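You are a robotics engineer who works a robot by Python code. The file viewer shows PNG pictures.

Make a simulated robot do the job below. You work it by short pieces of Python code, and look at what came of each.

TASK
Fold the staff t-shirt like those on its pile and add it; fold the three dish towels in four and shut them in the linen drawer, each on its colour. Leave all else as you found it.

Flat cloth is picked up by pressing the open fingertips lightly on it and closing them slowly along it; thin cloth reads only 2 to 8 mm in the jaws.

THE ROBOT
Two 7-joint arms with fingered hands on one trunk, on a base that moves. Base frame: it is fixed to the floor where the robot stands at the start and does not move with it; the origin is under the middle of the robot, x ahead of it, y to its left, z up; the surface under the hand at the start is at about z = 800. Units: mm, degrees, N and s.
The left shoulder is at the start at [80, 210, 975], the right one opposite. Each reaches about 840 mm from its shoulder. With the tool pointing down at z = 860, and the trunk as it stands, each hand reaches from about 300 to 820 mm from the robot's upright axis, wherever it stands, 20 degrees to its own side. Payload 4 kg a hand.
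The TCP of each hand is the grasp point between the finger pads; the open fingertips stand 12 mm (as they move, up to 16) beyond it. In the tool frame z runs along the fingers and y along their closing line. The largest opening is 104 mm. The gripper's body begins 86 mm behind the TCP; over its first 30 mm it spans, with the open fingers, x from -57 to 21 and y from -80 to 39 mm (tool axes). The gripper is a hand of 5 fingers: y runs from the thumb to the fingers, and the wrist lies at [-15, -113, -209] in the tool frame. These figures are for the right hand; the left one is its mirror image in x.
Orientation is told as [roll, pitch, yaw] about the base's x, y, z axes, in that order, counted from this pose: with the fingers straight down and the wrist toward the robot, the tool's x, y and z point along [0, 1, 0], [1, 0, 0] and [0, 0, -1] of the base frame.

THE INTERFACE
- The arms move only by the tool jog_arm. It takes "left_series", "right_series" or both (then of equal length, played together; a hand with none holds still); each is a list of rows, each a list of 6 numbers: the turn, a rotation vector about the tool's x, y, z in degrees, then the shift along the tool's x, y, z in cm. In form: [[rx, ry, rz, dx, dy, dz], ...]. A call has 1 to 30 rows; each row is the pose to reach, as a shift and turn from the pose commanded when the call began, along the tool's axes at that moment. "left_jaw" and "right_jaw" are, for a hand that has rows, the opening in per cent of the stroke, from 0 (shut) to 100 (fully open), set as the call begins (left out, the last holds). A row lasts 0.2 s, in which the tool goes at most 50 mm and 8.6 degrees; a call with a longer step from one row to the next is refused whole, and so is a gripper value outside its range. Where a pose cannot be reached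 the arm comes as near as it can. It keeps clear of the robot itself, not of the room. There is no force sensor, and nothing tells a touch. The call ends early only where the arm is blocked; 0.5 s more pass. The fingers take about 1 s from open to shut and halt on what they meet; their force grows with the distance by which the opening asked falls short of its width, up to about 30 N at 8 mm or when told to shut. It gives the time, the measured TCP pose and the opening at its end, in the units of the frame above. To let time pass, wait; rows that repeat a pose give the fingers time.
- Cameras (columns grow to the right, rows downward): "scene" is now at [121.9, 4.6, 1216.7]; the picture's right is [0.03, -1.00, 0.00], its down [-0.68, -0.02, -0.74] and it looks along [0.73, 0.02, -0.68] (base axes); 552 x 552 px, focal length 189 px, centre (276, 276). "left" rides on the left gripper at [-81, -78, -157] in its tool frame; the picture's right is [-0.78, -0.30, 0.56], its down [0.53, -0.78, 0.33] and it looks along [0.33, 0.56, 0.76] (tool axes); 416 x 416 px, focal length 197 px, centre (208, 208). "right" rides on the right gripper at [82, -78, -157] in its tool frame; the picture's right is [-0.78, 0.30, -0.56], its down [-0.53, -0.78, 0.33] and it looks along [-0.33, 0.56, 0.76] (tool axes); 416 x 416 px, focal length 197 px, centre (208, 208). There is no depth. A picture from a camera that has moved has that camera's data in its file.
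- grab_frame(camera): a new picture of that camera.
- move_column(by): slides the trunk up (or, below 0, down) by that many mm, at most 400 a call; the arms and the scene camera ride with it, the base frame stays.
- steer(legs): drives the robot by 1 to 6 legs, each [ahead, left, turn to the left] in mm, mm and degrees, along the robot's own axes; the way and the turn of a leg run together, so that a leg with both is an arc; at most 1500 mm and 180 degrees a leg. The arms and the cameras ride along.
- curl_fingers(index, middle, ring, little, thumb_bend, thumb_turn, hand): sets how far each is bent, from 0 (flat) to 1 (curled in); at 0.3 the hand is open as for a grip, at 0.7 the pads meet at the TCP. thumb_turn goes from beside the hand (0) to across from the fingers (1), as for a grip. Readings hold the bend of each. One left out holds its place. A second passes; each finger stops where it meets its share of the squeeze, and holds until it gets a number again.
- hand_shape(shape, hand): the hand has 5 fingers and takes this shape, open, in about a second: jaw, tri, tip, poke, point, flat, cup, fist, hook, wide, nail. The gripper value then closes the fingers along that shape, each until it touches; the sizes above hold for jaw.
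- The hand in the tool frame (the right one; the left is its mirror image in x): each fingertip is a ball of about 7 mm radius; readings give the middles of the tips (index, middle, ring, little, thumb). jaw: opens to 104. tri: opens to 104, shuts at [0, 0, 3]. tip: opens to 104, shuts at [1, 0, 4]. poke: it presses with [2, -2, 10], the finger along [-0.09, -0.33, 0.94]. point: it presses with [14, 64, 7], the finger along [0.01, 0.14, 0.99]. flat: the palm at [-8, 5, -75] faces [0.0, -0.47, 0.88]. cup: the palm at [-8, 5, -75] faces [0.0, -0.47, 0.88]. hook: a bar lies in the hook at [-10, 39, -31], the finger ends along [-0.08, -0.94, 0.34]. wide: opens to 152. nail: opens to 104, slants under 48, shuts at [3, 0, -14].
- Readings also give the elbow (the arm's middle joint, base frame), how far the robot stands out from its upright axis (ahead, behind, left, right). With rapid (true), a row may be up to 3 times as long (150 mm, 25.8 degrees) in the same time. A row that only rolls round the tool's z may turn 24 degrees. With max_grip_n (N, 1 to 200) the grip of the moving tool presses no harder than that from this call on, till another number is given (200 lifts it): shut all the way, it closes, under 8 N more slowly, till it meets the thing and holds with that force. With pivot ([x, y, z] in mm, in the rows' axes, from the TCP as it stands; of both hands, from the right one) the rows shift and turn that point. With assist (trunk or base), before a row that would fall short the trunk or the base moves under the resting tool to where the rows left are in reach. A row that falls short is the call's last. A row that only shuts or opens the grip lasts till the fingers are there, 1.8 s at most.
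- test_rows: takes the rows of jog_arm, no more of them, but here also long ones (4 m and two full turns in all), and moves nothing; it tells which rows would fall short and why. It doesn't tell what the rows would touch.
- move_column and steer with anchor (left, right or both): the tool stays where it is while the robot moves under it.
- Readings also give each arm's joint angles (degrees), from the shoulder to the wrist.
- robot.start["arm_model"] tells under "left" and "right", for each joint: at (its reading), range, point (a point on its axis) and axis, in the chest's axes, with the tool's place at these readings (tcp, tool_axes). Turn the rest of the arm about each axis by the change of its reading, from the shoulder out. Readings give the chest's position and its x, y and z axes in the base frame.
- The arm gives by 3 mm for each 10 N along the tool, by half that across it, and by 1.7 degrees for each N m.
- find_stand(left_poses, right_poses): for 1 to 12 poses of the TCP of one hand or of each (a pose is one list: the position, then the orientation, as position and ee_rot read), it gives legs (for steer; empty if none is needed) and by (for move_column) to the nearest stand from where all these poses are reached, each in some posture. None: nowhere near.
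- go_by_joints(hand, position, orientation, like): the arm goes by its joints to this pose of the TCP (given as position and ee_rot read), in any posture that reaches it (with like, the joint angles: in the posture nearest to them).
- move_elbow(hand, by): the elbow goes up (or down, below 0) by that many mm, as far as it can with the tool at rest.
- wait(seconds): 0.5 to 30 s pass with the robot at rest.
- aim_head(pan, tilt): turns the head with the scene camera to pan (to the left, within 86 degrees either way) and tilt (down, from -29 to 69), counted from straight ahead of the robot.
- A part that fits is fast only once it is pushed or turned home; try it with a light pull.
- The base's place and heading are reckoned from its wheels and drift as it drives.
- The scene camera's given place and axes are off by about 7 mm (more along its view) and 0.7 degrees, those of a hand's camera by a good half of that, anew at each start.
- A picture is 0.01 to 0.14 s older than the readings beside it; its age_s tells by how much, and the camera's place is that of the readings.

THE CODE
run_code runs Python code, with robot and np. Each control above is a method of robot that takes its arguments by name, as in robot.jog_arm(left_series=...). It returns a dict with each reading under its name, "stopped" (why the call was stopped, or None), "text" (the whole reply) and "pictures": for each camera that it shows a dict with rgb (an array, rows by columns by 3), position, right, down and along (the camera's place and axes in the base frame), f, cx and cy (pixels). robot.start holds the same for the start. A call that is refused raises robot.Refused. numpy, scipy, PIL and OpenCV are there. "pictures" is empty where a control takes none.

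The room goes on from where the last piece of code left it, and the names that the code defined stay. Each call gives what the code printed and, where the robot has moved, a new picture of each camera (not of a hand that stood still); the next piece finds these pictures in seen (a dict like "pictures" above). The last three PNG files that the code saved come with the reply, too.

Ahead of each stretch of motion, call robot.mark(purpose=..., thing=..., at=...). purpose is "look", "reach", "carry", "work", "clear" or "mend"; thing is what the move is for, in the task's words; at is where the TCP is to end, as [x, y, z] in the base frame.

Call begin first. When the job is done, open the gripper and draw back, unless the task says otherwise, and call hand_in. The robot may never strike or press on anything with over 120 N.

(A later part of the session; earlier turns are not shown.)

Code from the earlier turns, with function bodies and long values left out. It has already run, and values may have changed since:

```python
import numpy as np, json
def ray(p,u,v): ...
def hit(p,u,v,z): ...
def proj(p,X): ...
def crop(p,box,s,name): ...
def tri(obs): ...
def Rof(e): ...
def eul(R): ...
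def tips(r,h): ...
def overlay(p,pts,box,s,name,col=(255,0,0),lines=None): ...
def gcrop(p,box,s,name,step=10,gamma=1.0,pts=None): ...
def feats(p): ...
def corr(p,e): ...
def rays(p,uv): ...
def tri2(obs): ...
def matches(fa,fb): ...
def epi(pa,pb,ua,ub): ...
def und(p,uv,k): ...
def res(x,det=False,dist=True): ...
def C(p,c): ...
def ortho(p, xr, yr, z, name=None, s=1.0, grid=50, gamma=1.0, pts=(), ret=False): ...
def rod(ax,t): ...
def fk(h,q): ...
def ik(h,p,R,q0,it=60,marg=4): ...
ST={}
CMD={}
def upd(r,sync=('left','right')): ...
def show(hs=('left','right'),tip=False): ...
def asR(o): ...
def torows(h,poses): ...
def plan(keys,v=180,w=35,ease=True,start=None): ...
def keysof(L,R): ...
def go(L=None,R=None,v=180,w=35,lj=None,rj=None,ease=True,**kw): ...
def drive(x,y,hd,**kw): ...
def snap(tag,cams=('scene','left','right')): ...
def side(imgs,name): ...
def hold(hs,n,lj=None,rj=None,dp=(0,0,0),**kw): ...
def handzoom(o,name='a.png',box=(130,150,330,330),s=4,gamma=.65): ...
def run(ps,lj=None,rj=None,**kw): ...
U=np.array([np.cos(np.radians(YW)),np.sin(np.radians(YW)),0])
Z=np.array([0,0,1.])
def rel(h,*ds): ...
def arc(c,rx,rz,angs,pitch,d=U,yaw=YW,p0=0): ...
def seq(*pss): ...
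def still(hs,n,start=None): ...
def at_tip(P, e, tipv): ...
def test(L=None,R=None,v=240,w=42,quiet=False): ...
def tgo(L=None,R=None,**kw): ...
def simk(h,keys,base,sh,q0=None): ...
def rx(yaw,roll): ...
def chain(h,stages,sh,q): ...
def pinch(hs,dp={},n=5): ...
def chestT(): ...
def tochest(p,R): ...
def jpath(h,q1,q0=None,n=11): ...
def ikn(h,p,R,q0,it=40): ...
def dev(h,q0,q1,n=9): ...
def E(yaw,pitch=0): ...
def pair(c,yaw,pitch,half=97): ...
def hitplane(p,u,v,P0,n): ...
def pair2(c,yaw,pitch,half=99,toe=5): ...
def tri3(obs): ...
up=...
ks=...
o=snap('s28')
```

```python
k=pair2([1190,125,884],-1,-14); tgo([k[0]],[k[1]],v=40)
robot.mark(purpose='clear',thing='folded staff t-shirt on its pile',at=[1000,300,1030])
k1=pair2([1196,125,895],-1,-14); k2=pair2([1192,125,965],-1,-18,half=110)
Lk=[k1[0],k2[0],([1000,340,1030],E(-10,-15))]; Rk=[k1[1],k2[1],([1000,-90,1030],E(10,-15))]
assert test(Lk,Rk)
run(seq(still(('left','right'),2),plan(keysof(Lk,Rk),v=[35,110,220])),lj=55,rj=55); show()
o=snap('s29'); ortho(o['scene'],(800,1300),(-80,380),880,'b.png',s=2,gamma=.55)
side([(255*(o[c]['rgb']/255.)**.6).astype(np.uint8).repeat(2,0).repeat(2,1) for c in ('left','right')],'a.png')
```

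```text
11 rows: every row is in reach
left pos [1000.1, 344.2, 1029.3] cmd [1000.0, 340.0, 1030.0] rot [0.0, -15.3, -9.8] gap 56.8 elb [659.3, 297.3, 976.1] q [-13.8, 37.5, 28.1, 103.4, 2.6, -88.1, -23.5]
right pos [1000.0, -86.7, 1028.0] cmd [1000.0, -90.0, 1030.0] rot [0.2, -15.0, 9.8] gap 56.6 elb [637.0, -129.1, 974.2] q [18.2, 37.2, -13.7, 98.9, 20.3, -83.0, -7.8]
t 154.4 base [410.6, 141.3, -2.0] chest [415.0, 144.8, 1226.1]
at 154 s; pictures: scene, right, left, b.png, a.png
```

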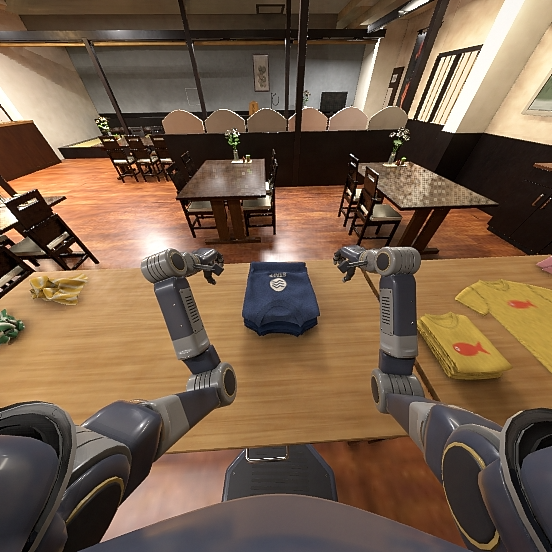

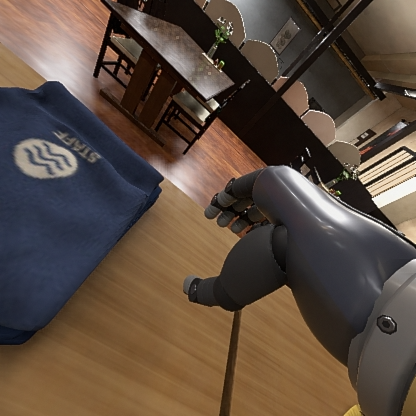

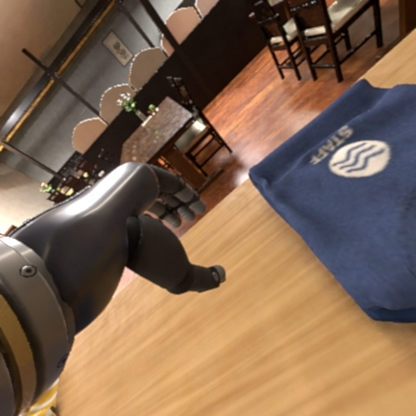

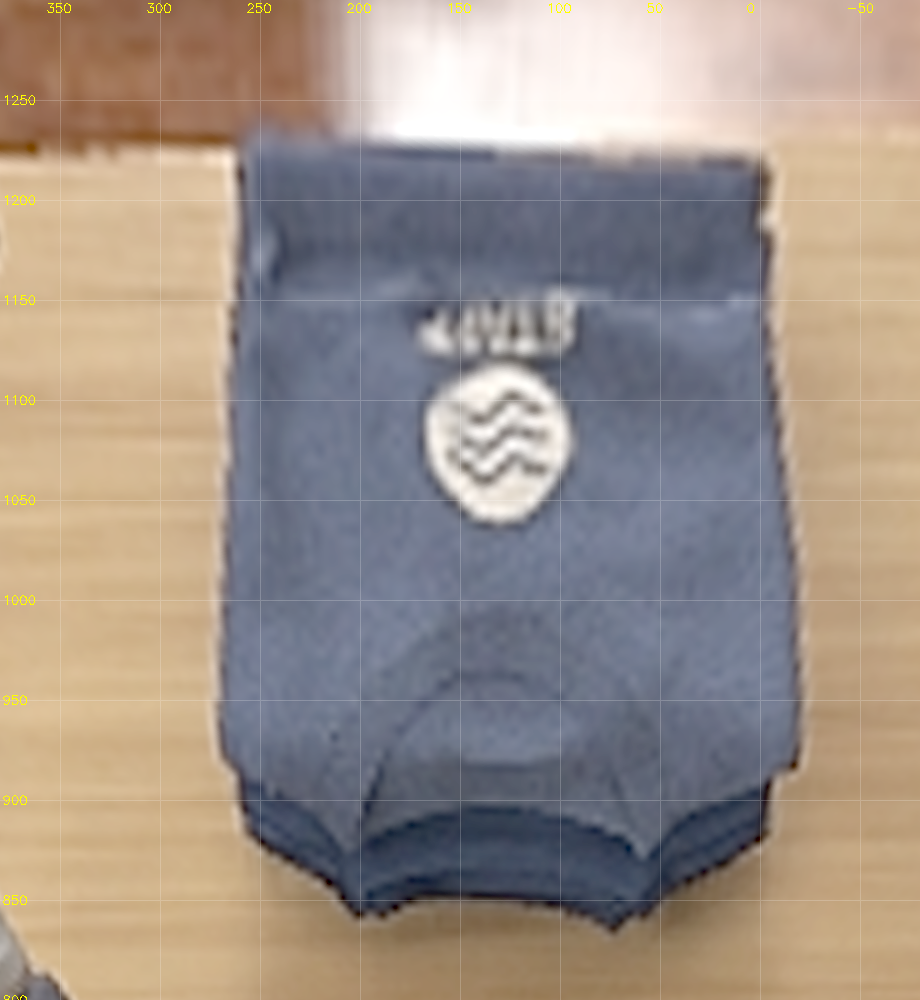

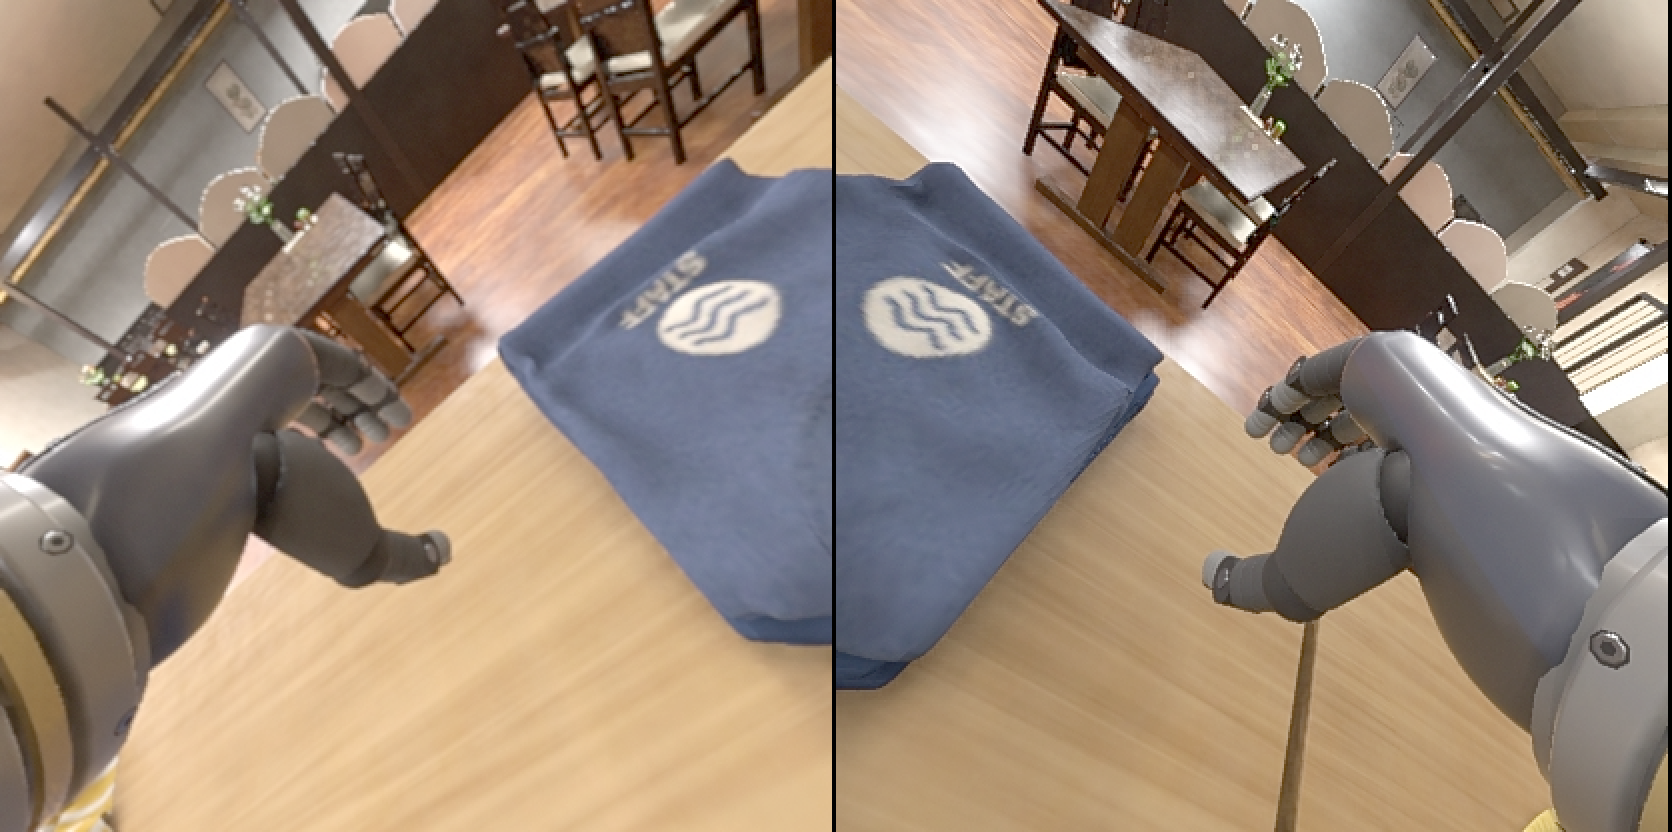

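```python
print('logo',tri3([(o['scene'],278.8,284.3),(o['left'],359.5,158.5),(o['right'],45.5,158.5)]))
print('fold L',tri3([(o['left'],250,172),(o['right'],49,81)]))
print('fold R',tri3([(o['left'],364,79.5),(o['right'],163,177)]))
print('S',tri3([(o['left'],347,132),(o['right'],94,157)]))
print('F',tri3([(o['left'],314,161),(o['right'],57,134)]))
```

```text
logo (array([1068.6,  129.3,  889.1]), [[-0.2, 0.3], [-0.0, -0.7], [0.4, -0.1]])
fold L (array([1196.1,  253.1,  899.2]), [[0.9, 0.9], [0.9, -1.1]])
fold R (array([ 1.1939e+03, -7.0000e-01,  8.9790e+02]), [[-0.8, -0.9], [-0.7, 0.8]])
S (array([1123.7,   99.4,  892.4]), [[-0.6, -0.6], [-0.6, 0.6]])
F (array([1123.1,  163.5,  884.5]), [[0.6, 0.5], [0.6, -0.6]])
at 154 s; pictures: none, as the robot has not moved
```

```python
robot.mark(purpose='reach',thing='linen drawer handle',at=[548,170,710])
drive(-20,390,2); show()
o=snap('d1'); gcrop(o['scene'],(220,290,420,370),7,'a.png',gamma=.6)
gcrop(o['right'],(60,200,260,400),5,'b.png',gamma=.6)
```

```text
left pos [561.8, 628.2, 1030.2] cmd [561.8, 628.2, 1030.2] rot [0.0, -15.1, -6.5] gap 56.8 elb [225.6, 561.9, 976.5] q [-13.7, 37.7, 28.0, 103.4, 2.5, -88.4, -23.5]
right pos [587.7, 198.3, 1026.6] cmd [587.7, 198.3, 1026.6] rot [0.2, -15.1, 13.1] gap 56.6 elb [231.2, 133.6, 974.9] q [18.2, 37.2, -13.7, 98.9, 20.2, -83.1, -7.7]
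t 157.8 base [-12.9, 395.4, 1.4] chest [-9.7, 395.6, 1226.0]
at 158 s; pictures: scene, right, left, a.png, b.png
```

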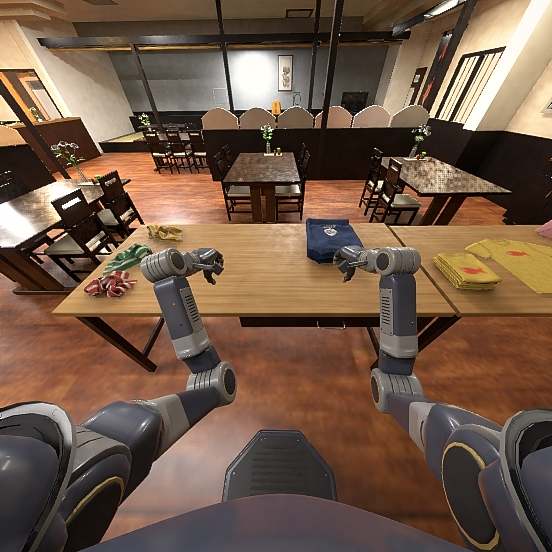

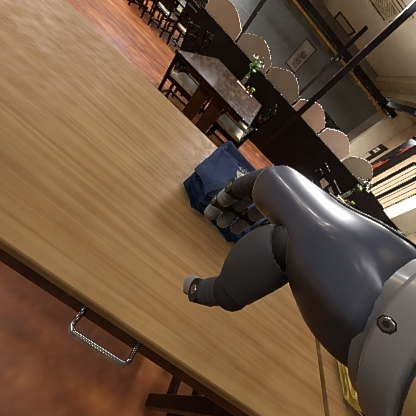

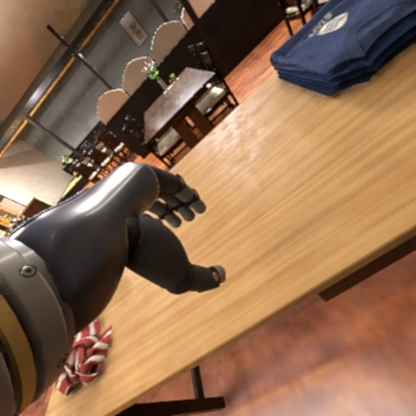

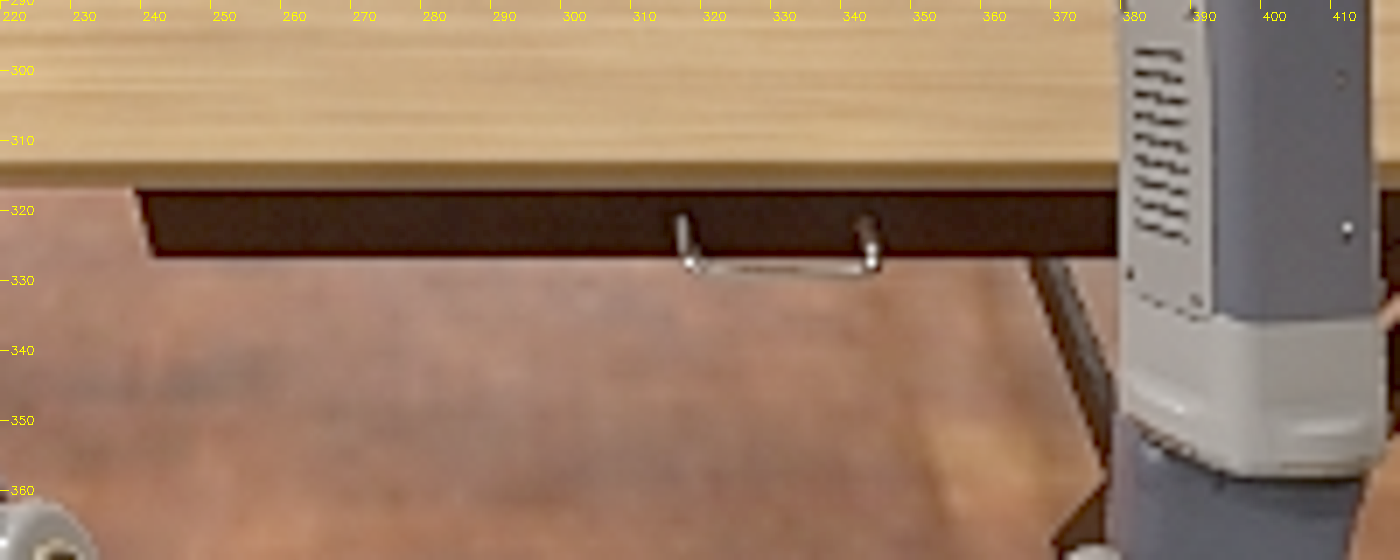

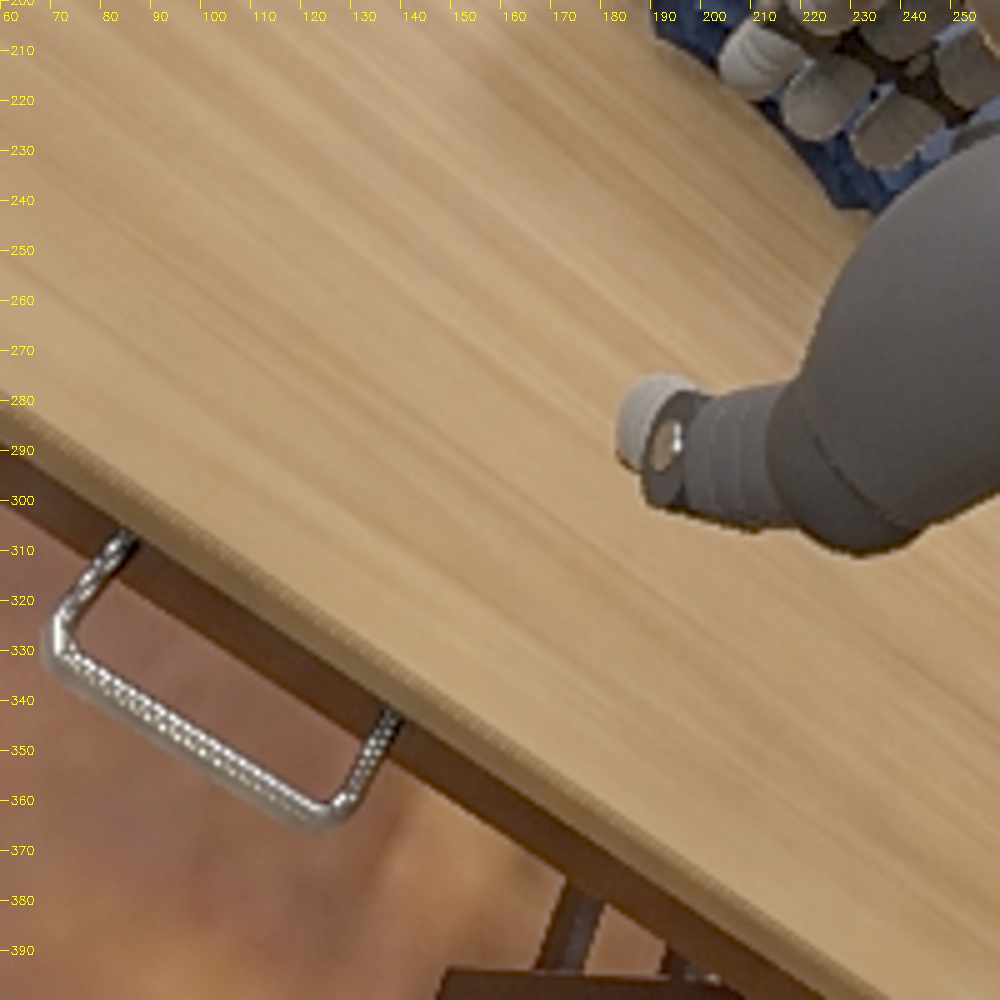

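```python
print(tri3([(o['scene'],318.2,328.3),(o['right'],69.5,329.5)]))
print(tri3([(o['scene'],345,328.8),(o['right'],126.5,365)]))
for uv in ((317.2,320.6),(343.6,320.8)): print('root',hit(o['scene'],*uv,712).round())
a=hit(o['scene'],100,312.6,801); b=hit(o['scene'],370,313.2,801); print(a.round(),b.round(),np.degrees(np.arctan2(b[0]-a[0],a[1]-b[1])))
a=hit(o['right'],0,238.5,801); b=hit(o['right'],241,399,801); print(a.round(),b.round(),np.degrees(np.arctan2(b[0]-a[0],a[1]-b[1])))
for uv in ((239.2,317.2),(242,326.5)): print('front',hitplane(o['scene'],*uv,[575,400,0],U).round())
```

```text
(array([541.5, 234.1, 713.9]), [[1.0, 0.4], [-1.1, -2.6]])
(array([545. , 115.6, 713.1]), [[0.7, 0.0], [-1.2, -1.2]])
root [584. 238. 712.]
root [587. 116. 712.]
[ 540. 1187.  801.] [571.  30. 801.] 1.5008644128403794
[559. 386. 801.] [580. -80. 801.] 2.5355069335794505
front [568. 594. 750.]
front [568. 593. 670.]
at 158 s; pictures: none, as the robot has not moved
```

```python
YW=1.9; U=np.array([np.cos(np.radians(YW)),np.sin(np.radians(YW)),0]); Vv=np.array([-U[1],U[0],0])
Eh=E(YW,-60); H0=np.array([543,188,713.]); tz=Eh[:,2]
Rk=[([450,190,900],E(5,-35)),(H0-tz*90+[0,0,10],E(YW,-57)),(H0-tz*35,Eh)]
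test(None,Rk+[(H0,Eh),(H0-U*250,Eh),(H0-U*350,Eh)])
tgo(None,Rk,v=[230,200,110],rj=38); show(('right',),tip=True)
o=snap('d2'); gcrop(o['right'],(110,140,310,340),5,'a.png',gamma=.6,pts=[H0+Vv*t for t in (-60,-30,0,30,46)])
```

```text
22 rows: every row is in reach
right pos [515.5, 186.8, 731.0] cmd [512.7, 187.0, 730.5] rot [-0.6, -59.7, 2.3] gap 38.8 elb [44.5, 201.4, 928.2] q [59.4, -2.5, -47.2, 49.0, 163.2, -50.6, -169.7]
   tips [[6.7, 27.2, 4.1], [-10.3, 27.4, 4.6], [-27.7, 28.3, 0.0], [-42.7, 29.9, -12.6], [-0.4, -28.9, 3.1]] low z [745.4, 745.4, 748.6, 756.4, 697.5]
t 161.5 base [-12.9, 395.4, 1.4] chest [-10.0, 395.6, 1225.8]
at 161 s; pictures: scene, right, a.png
```

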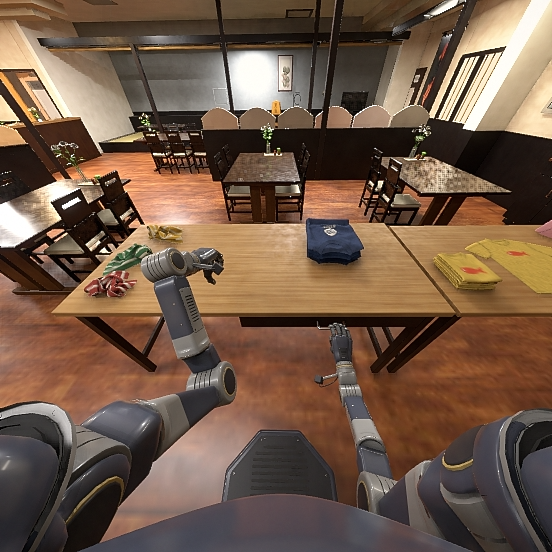

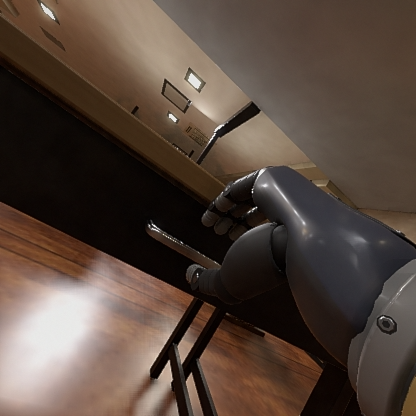

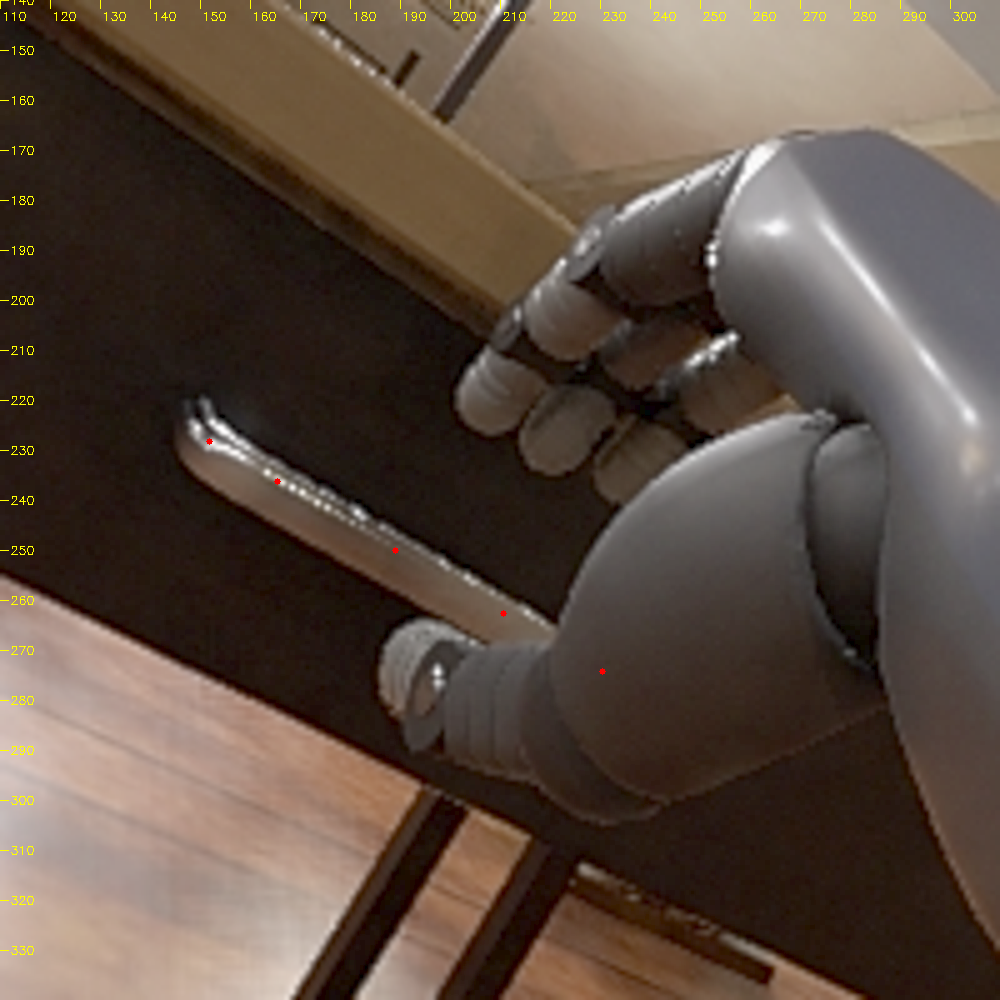

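```python
H1=np.array([542,188,711.5])+tz*7
tgo(None,[(H1,Eh)],v=70)
robot.mark(purpose='work',thing='linen drawer, pull open',at=(H1-U*330).round().tolist())
hold(('right',),2,rj=0,max_grip_n=30); show(('right',),tip=True)
tgo(None,[(H1-U*25,Eh),(H1-U*230,Eh)],v=[50,120]); show(('right',),tip=True)
o=snap('d3'); gcrop(o['scene'],(220,290,440,400),6,'a.png',gamma=.6)
```

```text
1 rows: right hand would fall short: row 1 (row 1: joint 5 at its end (1 is at the shoulder); short by 38.0 mm and 0.0 degrees; another posture of the arm reaches the last pose; with assist the robot looks for a place from which the rows are in reach)
Traceback (most recent call last):
  File "code62", line 3, in <module>
    tgo(None,[(H1,Eh)],v=70)
    ~~~^^^^^^^^^^^^^^^^^^^^^
  File "code26", line 10, in tgo
    if not test(L,R,quiet=True): raise RuntimeError('not in reach, nothing moved')
                                 ^^^^^^^^^^^^^^^^^^^^^^^^^^^^^^^^^^^^^^^^^^^^^^^^^
RuntimeError: not in reach, nothing moved
at 161 s; pictures: scene
```

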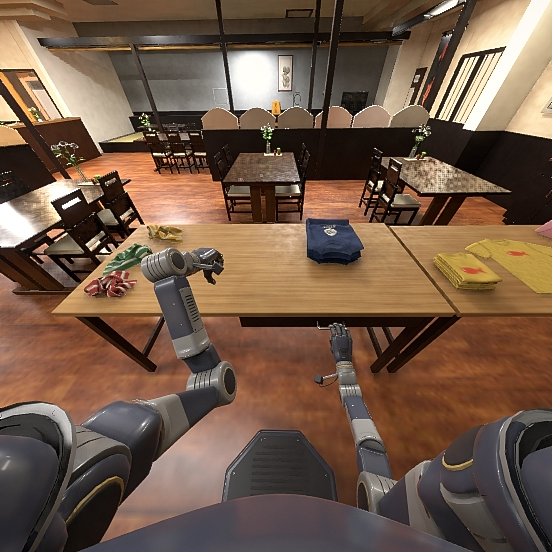

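```python
for yw,pt,rl in ((YW,-60,0),(YW+7,-60,0),(YW-7,-60,0),(YW,-55,0)):
    Et=Rof([rl,pt,yw]); print(yw,pt,end=' ')
    test(None,[(H1,Et),(H1-U*25,Et),(H1-U*330,Et)],v=[40,100,200])
```

```text
1.9 -60 17 rows: right hand would fall short: row 1, 2, 3, 4, 5, 6, 7, 8 (row 1: joint 5 at its end (1 is at the shoulder); short by 7.0 mm and 0.0 degrees; another posture of the arm reaches the last pose; with assist the robot looks for a place from which the rows are in reach)
8.9 -60 17 rows: right hand would fall short: row 1, 2, 3, 4, 5, 6, 7, 8 (row 1: joint 5 at its end (1 is at the shoulder); short by 6.0 mm and 0.0 degrees; another posture of the arm reaches the last pose; with assist the robot looks for a place from which the rows are in reach)
-5.1 -60 17 rows: right hand would fall short: row 1, 2, 3, 4, 5, 6, 7, 8 (row 1: joint 5 at its end (1 is at the shoulder); short by 7.0 mm and 0.0 degrees; another posture of the arm reaches the last pose; with assist the robot looks for a place from which the rows are in reach)
1.9 -55 17 rows: right hand would fall short: row 1, 2, 3, 4, 5, 6, 7 (row 1: joint 5 at its end (1 is at the shoulder); short by 6.0 mm and 0.0 degrees; another posture of the arm reaches the last pose; with assist the robot looks for a place from which the rows are in reach)
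at 161 s; pictures: scene
```

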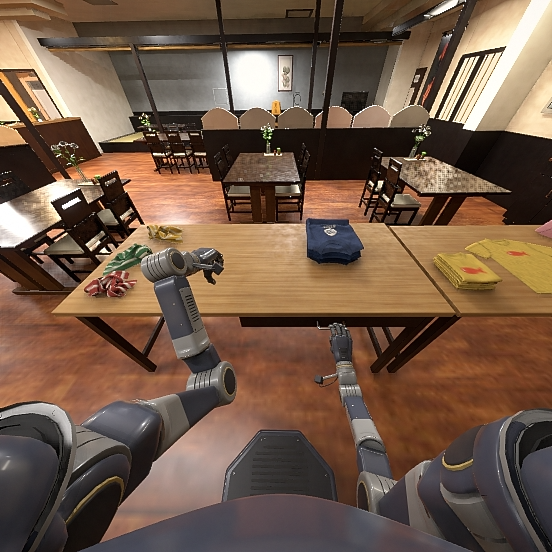

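```python
p0=CMD['right'][0]
test(None,[(p0-U*25,Eh),(p0-U*330,Eh)],v=[100,200])
for dy in (-25,25):
    test(None,[(H1+Vv*dy,Eh),(H1+Vv*dy-U*25,Eh),(H1+Vv*dy-U*330,Eh)],v=[40,100,200])
q=np.array(ST['right_joint angles'])
for d in (-30,-15,0,15,30):
    qq,e=ikn('right',*tochest(H1,Eh),q+[d,0,0,0,0,0,0],it=60); print(d,qq.round(),fk('right',qq)[2][3].round())
```

```text
11 rows: every row is in reach
18 rows: right hand would fall short: row 1, 2, 3, 4, 5, 6, 7, 8, 9 (row 1: joint 5 at its end (1 is at the shoulder); short by 5.0 mm and 0.0 degrees; another posture of the arm reaches the last pose; with assist the robot looks for a place from which the rows are in reach)
18 rows: right hand would fall short: row 1, 2, 3, 4, 5, 6, 7, 8, 9 (row 1: joint 5 at its end (1 is at the shoulder); short by 5.0 mm and 0.0 degrees; another posture of the arm reaches the last pose; with assist the robot looks for a place from which the rows are in reach)
-30 [  28.   10.  -34.   33.  187.  -56. -179.] [ 104. -237. -298.]
-15 [  31.   10.  -39.   33.  189.  -56. -180.] [ 104. -241. -298.]
0 [  33.   11.  -43.   33.  191.  -56. -180.] [ 105. -244. -298.]
15 [  35.   11.  -47.   33.  193.  -56. -181.] [ 105. -248. -297.]
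30 [  37.   11.  -50.   33.  195.  -56. -181.] [ 106. -251. -297.]
at 161 s; pictures: scene
```

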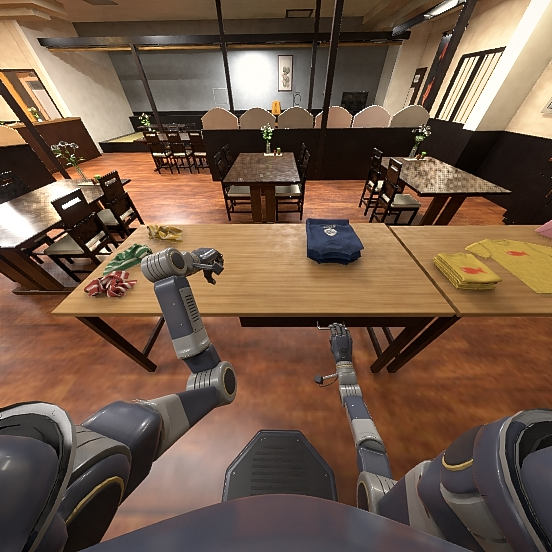

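```python
robot.mark(purpose='reach',thing='linen drawer handle',at=H1.round().tolist())
upd(robot.move_column(by=-23)); upd(robot.steer(legs=[[32,0,0]])); show(('right',),tip=True)
o=snap('d2b'); gcrop(o['right'],(110,140,310,340),5,'a.png',gamma=.6,pts=[H0+Vv*t-2*Z for t in (-60,-30,0,30,46)])
```

```text
right pos [546.7, 188.2, 706.6] cmd [546.7, 188.2, 706.6] rot [-0.4, -60.0, 2.2] gap 38.8 elb [77.0, 201.6, 905.2] q [60.5, -2.2, -48.8, 48.3, 164.0, -51.1, -170.2]
   tips [[6.7, 27.2, 4.1], [-10.3, 27.4, 4.6], [-27.7, 28.3, 0.0], [-42.7, 29.9, -12.6], [-0.4, -28.9, 3.1]] low z [721.1, 721.1, 724.2, 731.9, 673.0]
t 163.9 base [16.2, 396.4, 1.4] chest [20.8, 396.2, 1203.2]
at 164 s; pictures: scene, right, left, a.png
```

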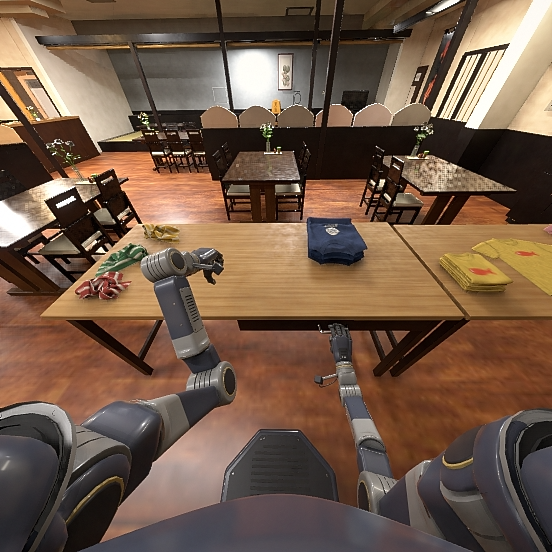

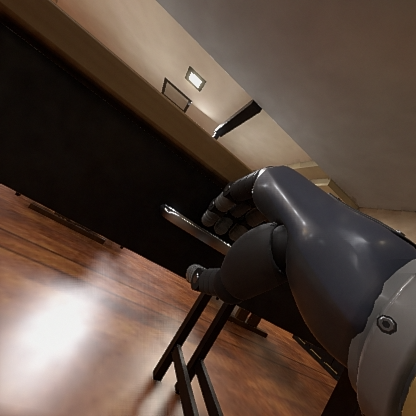

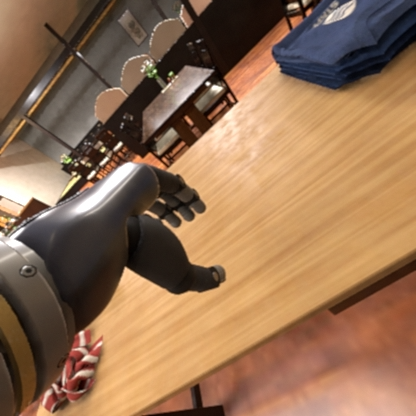

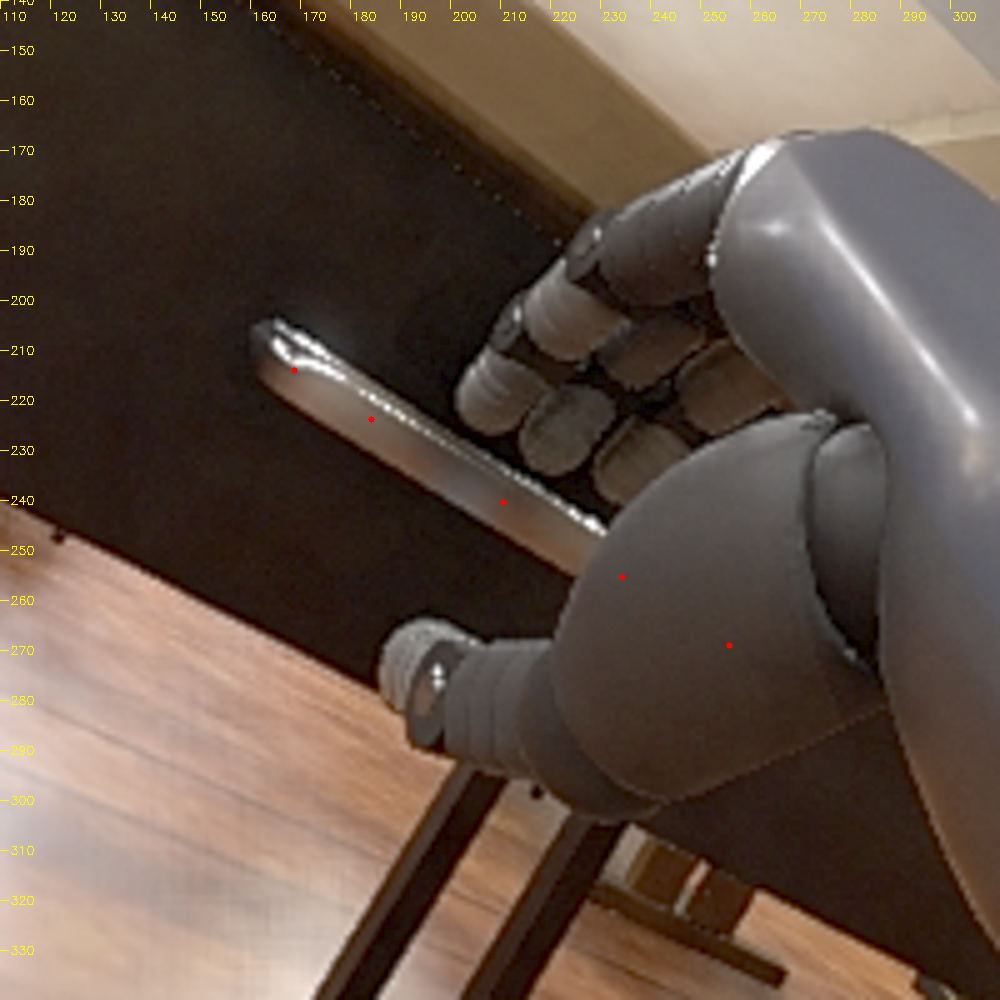

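```python
H1=CMD['right'][0].copy(); Eh=CMD['right'][1].copy()
robot.mark(purpose='work',thing='linen drawer, pull open',at=(H1-U*330).round().tolist())
hold(('right',),2,rj=0,max_grip_n=30); show(('right',),tip=True)
tgo(None,[(H1-U*25,Eh),(H1-U*250,Eh)],v=[50,120]); show(('right',),tip=True)
o=snap('d3'); gcrop(o['scene'],(220,290,440,410),6,'a.png',gamma=.6)
```

```text
right pos [546.6, 187.5, 706.8] cmd [546.7, 188.2, 706.6] rot [-2.2, -59.9, 3.7] gap 1.0 elb [77.0, 201.6, 905.2] q [60.4, -2.1, -49.1, 48.3, 164.6, -51.0, -171.3]
   tips [[4.4, 6.1, 3.7], [-9.1, 5.5, 3.2], [-27.1, 10.3, 0.2], [-43.0, 9.1, -11.4], [0.8, -3.2, 2.0]] low z [703.1, 703.1, 709.1, 714.2, 696.0]
t 166.0 base [16.2, 396.5, 1.4] chest [21.2, 396.6, 1203.1]
right pos [299.5, 182.3, 706.7] cmd [296.8, 179.9, 706.6] rot [-2.8, -60.0, 4.4] gap 0.7 elb [24.6, 335.9, 953.1] q [61.6, -29.8, 11.7, 61.9, 111.6, -91.4, -148.7]
   tips [[3.3, 6.2, 3.3], [-10.6, 4.3, 3.4], [-26.9, 9.1, 0.0], [-43.7, 7.8, -11.7], [0.5, -4.3, 1.2]] low z [703.3, 702.0, 708.2, 713.4, 695.4]
t 168.9 base [16.1, 396.5, 1.4] chest [19.8, 397.0, 1203.5]
at 169 s; pictures: scene, right, a.png
```

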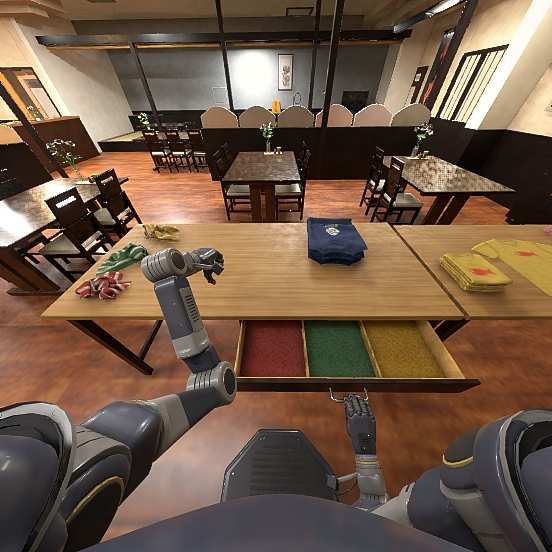

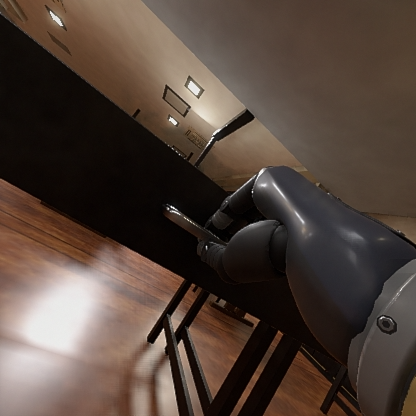

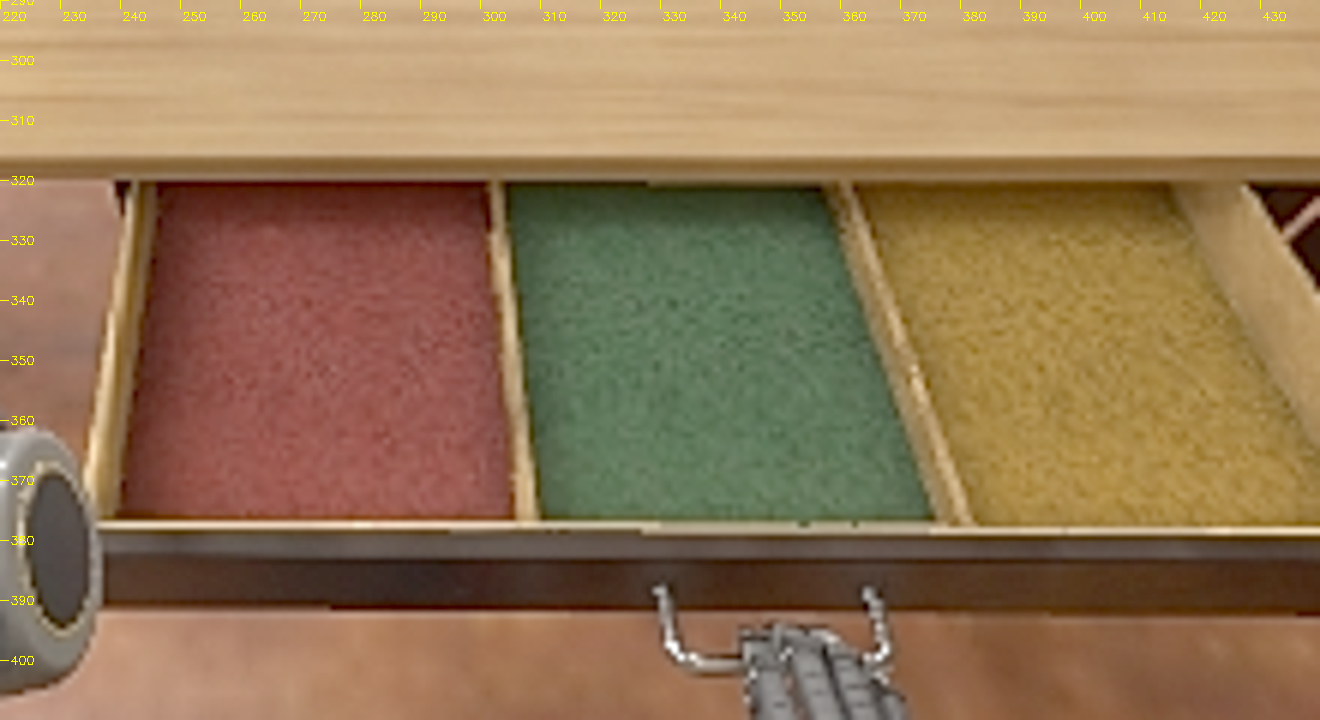

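```python
for d in (290,325,355):
    if not test(None,[(H1-U*d,Eh)],quiet=True): break
    go(None,[(H1-U*d,Eh)],v=60)
    lag=(np.array(ST['right_position'])-CMD['right'][0])@U; print(d,'lag',lag.round(1),ST['right_fingertips'][1],ST['right_ee_rot'])
    if lag>4.5: break
show(('right',))
o=snap('d4'); gcrop(o['scene'],(210,300,510,440),4.5,'a.png',gamma=.6)
```

```text
290 lag 2.4 [-10.1, 2.8, 2.5] [-2.3, -59.9, 3.7]
325 lag 1.1 [-10.1, 2.8, 2.5] [-2.4, -59.9, 3.9]
SHORT ['right'] [(array([192., 176., 707.]), [207.1, 177.5, 702.9])]
Traceback (most recent call last):
  File "code67", line 4, in <module>
    go(None,[(H1-U*d,Eh)],v=60)
    ~~^^^^^^^^^^^^^^^^^^^^^^^^^
  File "code11", line 55, in go
    return run(plan(keysof(L,R),v,w,ease),lj,rj,**kw)
  File "code15", line 15, in run
    print('SHORT',far,[(CMD[h][0].round(),ST[h+'_position']) for h in ps]); upd(r,sync=tuple(ps)); raise RuntimeError('move fell short')
                                                                                                   ^^^^^^^^^^^^^^^^^^^^^^^^^^^^^^^^^^^^^
RuntimeError: move fell short
at 172 s; pictures: scene, right
```

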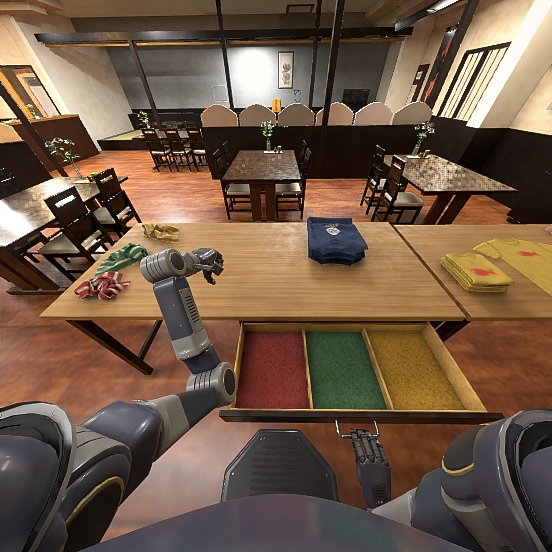

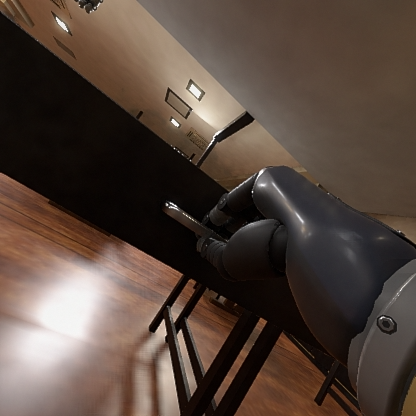

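```python
CMD['right']=(H1-U*355,Eh)
go(None,[(H1-U*336,Eh)],v=60); show(('right',))
robot.mark(purpose='clear',thing='linen drawer handle',at=[190,60,900])
hold(('right',),2,rj=42); show(('right',),tip=True)
o=snap('d5')
ortho(o['scene'],(180,680),(-300,660),675,'a.png',s=1.6,gamma=.7)
gcrop(o['scene'],(210,300,510,440),4.5,'b.png',gamma=.6)
```

```text
right pos [210.8, 176.3, 705.6] cmd [210.9, 177.1, 706.6] rot [-2.3, -59.6, 3.7] gap 0.0 elb [15.0, 329.0, 952.7] q [56.7, -30.2, 31.1, 56.8, 105.9, -106.0, -148.2]
t 173.0 base [16.9, 396.5, 1.2] chest [20.6, 396.4, 1203.3]
right pos [211.0, 177.3, 706.8] cmd [210.9, 177.1, 706.6] rot [-0.4, -60.0, 2.3] gap 44.1 elb [16.7, 329.2, 954.6] q [56.5, -30.2, 31.4, 56.9, 106.2, -106.4, -147.0]
   tips [[6.3, 29.7, 3.7], [-11.5, 28.6, 4.1], [-27.0, 29.7, -0.1], [-43.0, 30.4, -12.3], [-0.1, -30.0, 2.3]] low z [723.6, 722.6, 725.7, 732.4, 672.7]
t 175.2 base [19.2, 394.2, 1.0] chest [20.9, 396.6, 1203.4]
at 175 s; pictures: scene, right, left, a.png, b.png
```

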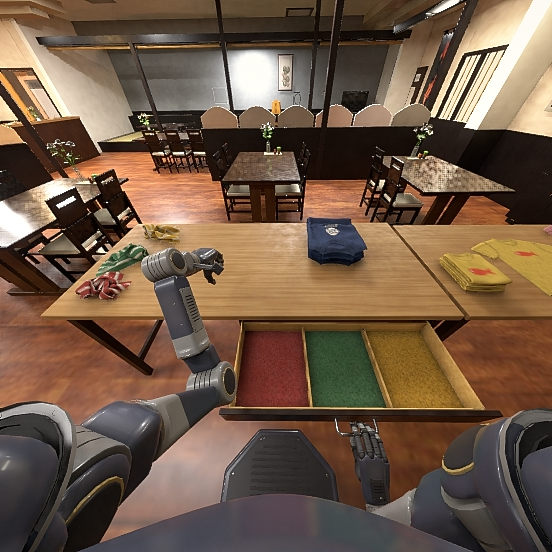

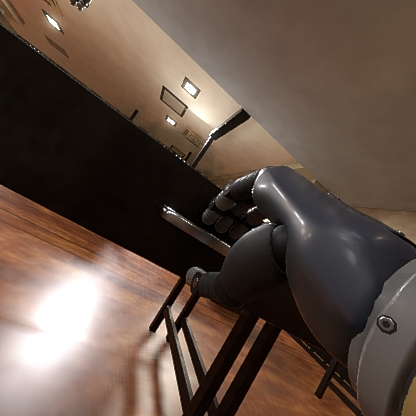

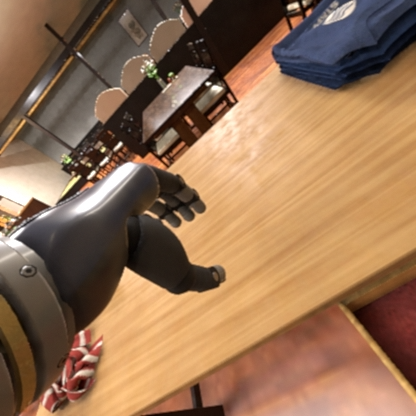

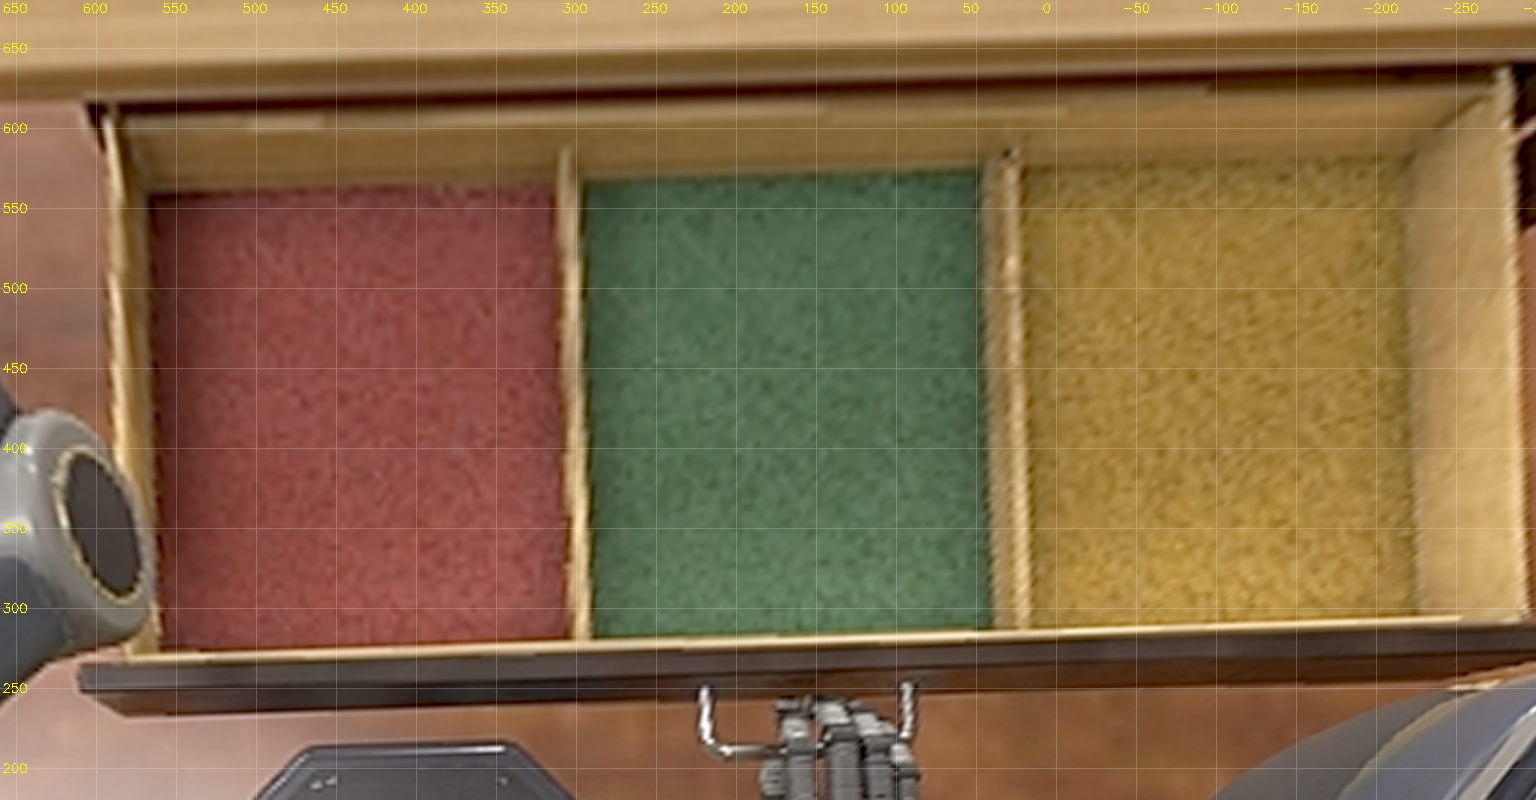

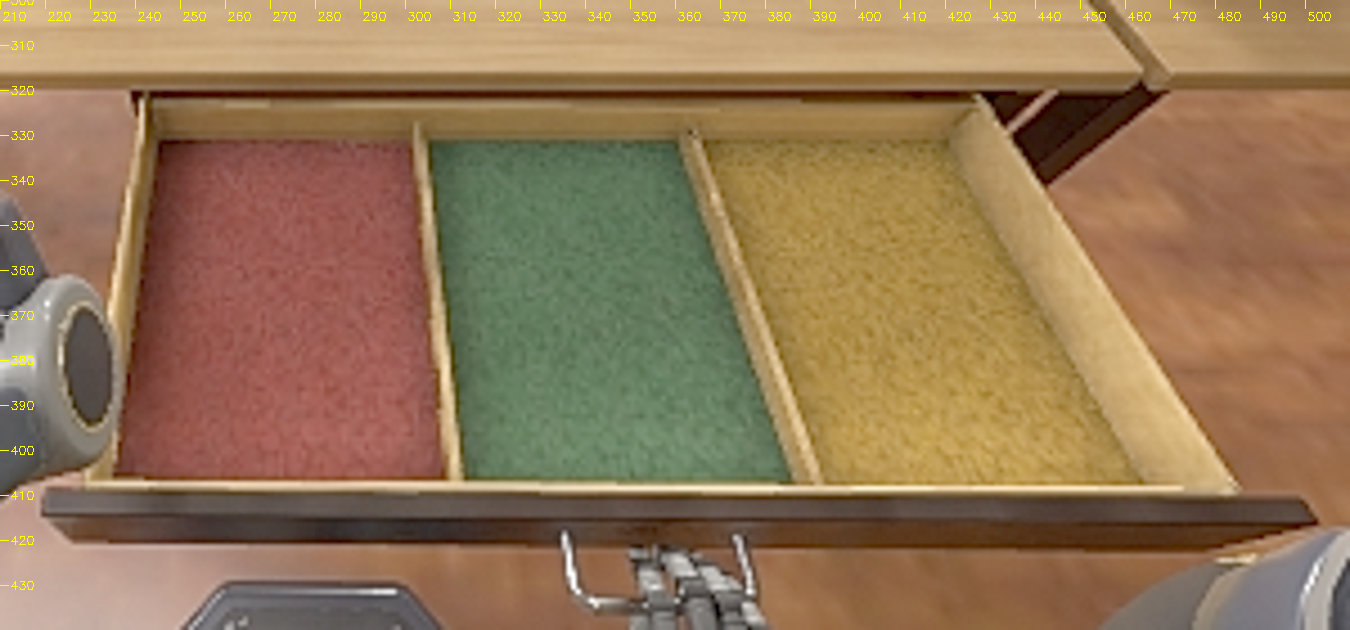

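```python
robot.mark(purpose='reach',thing='dish towels',at=[700,1200,950])
upd(robot.steer(legs=[[-75,0,0],[30,580,1]])); show()
def rf(x,y,z):  # robot frame to base frame
    bx,by,bh=ST['robot x, y, heading']; c,s_=np.cos(np.radians(bh)),np.sin(np.radians(bh)); return np.array([bx+c*x-s_*y,by+s_*x+c*y,z])
hd=ST['robot x, y, heading'][2]
Rk=[(rf(300,-250,790),E(hd+5,-45)),(rf(420,-280,930),E(hd+10,-20)),(rf(450,-280,980),E(hd+15,-10))]
tgo(None,Rk,v=230,rj=36); show()
```

```text
left pos [531.4, 1207.8, 1008.0] cmd [531.4, 1207.8, 1008.0] rot [0.0, -15.0, -6.1] gap 56.8 elb [193.0, 1138.6, 953.3] q [-13.6, 37.7, 27.8, 103.0, 2.5, -88.2, -23.5]
right pos [150.5, 754.2, 707.1] cmd [150.5, 754.2, 707.1] rot [-0.3, -60.0, 2.4] gap 44.1 elb [-43.2, 909.7, 953.0] q [56.5, -30.2, 31.5, 56.7, 106.2, -106.4, -147.2]
t 179.3 base [-40.5, 970.8, 1.6] chest [-41.1, 972.5, 1202.8]
left pos [530.6, 1209.1, 1007.4] cmd [531.4, 1207.8, 1008.0] rot [0.1, -15.0, -6.1] gap 56.8 elb [193.9, 1143.6, 954.4] q [-13.6, 37.7, 27.9, 103.3, 2.5, -88.4, -23.4]
right pos [417.1, 704.1, 980.5] cmd [417.1, 703.5, 980.0] rot [-0.1, -9.8, 16.6] gap 37.6 elb [107.7, 676.3, 924.1] q [52.0, 24.8, -27.4, 120.0, 37.8, -97.0, -17.3]
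t 181.8 base [-40.5, 970.8, 1.6] chest [-40.6, 971.9, 1203.8]
at 182 s; pictures: scene, right, left
```

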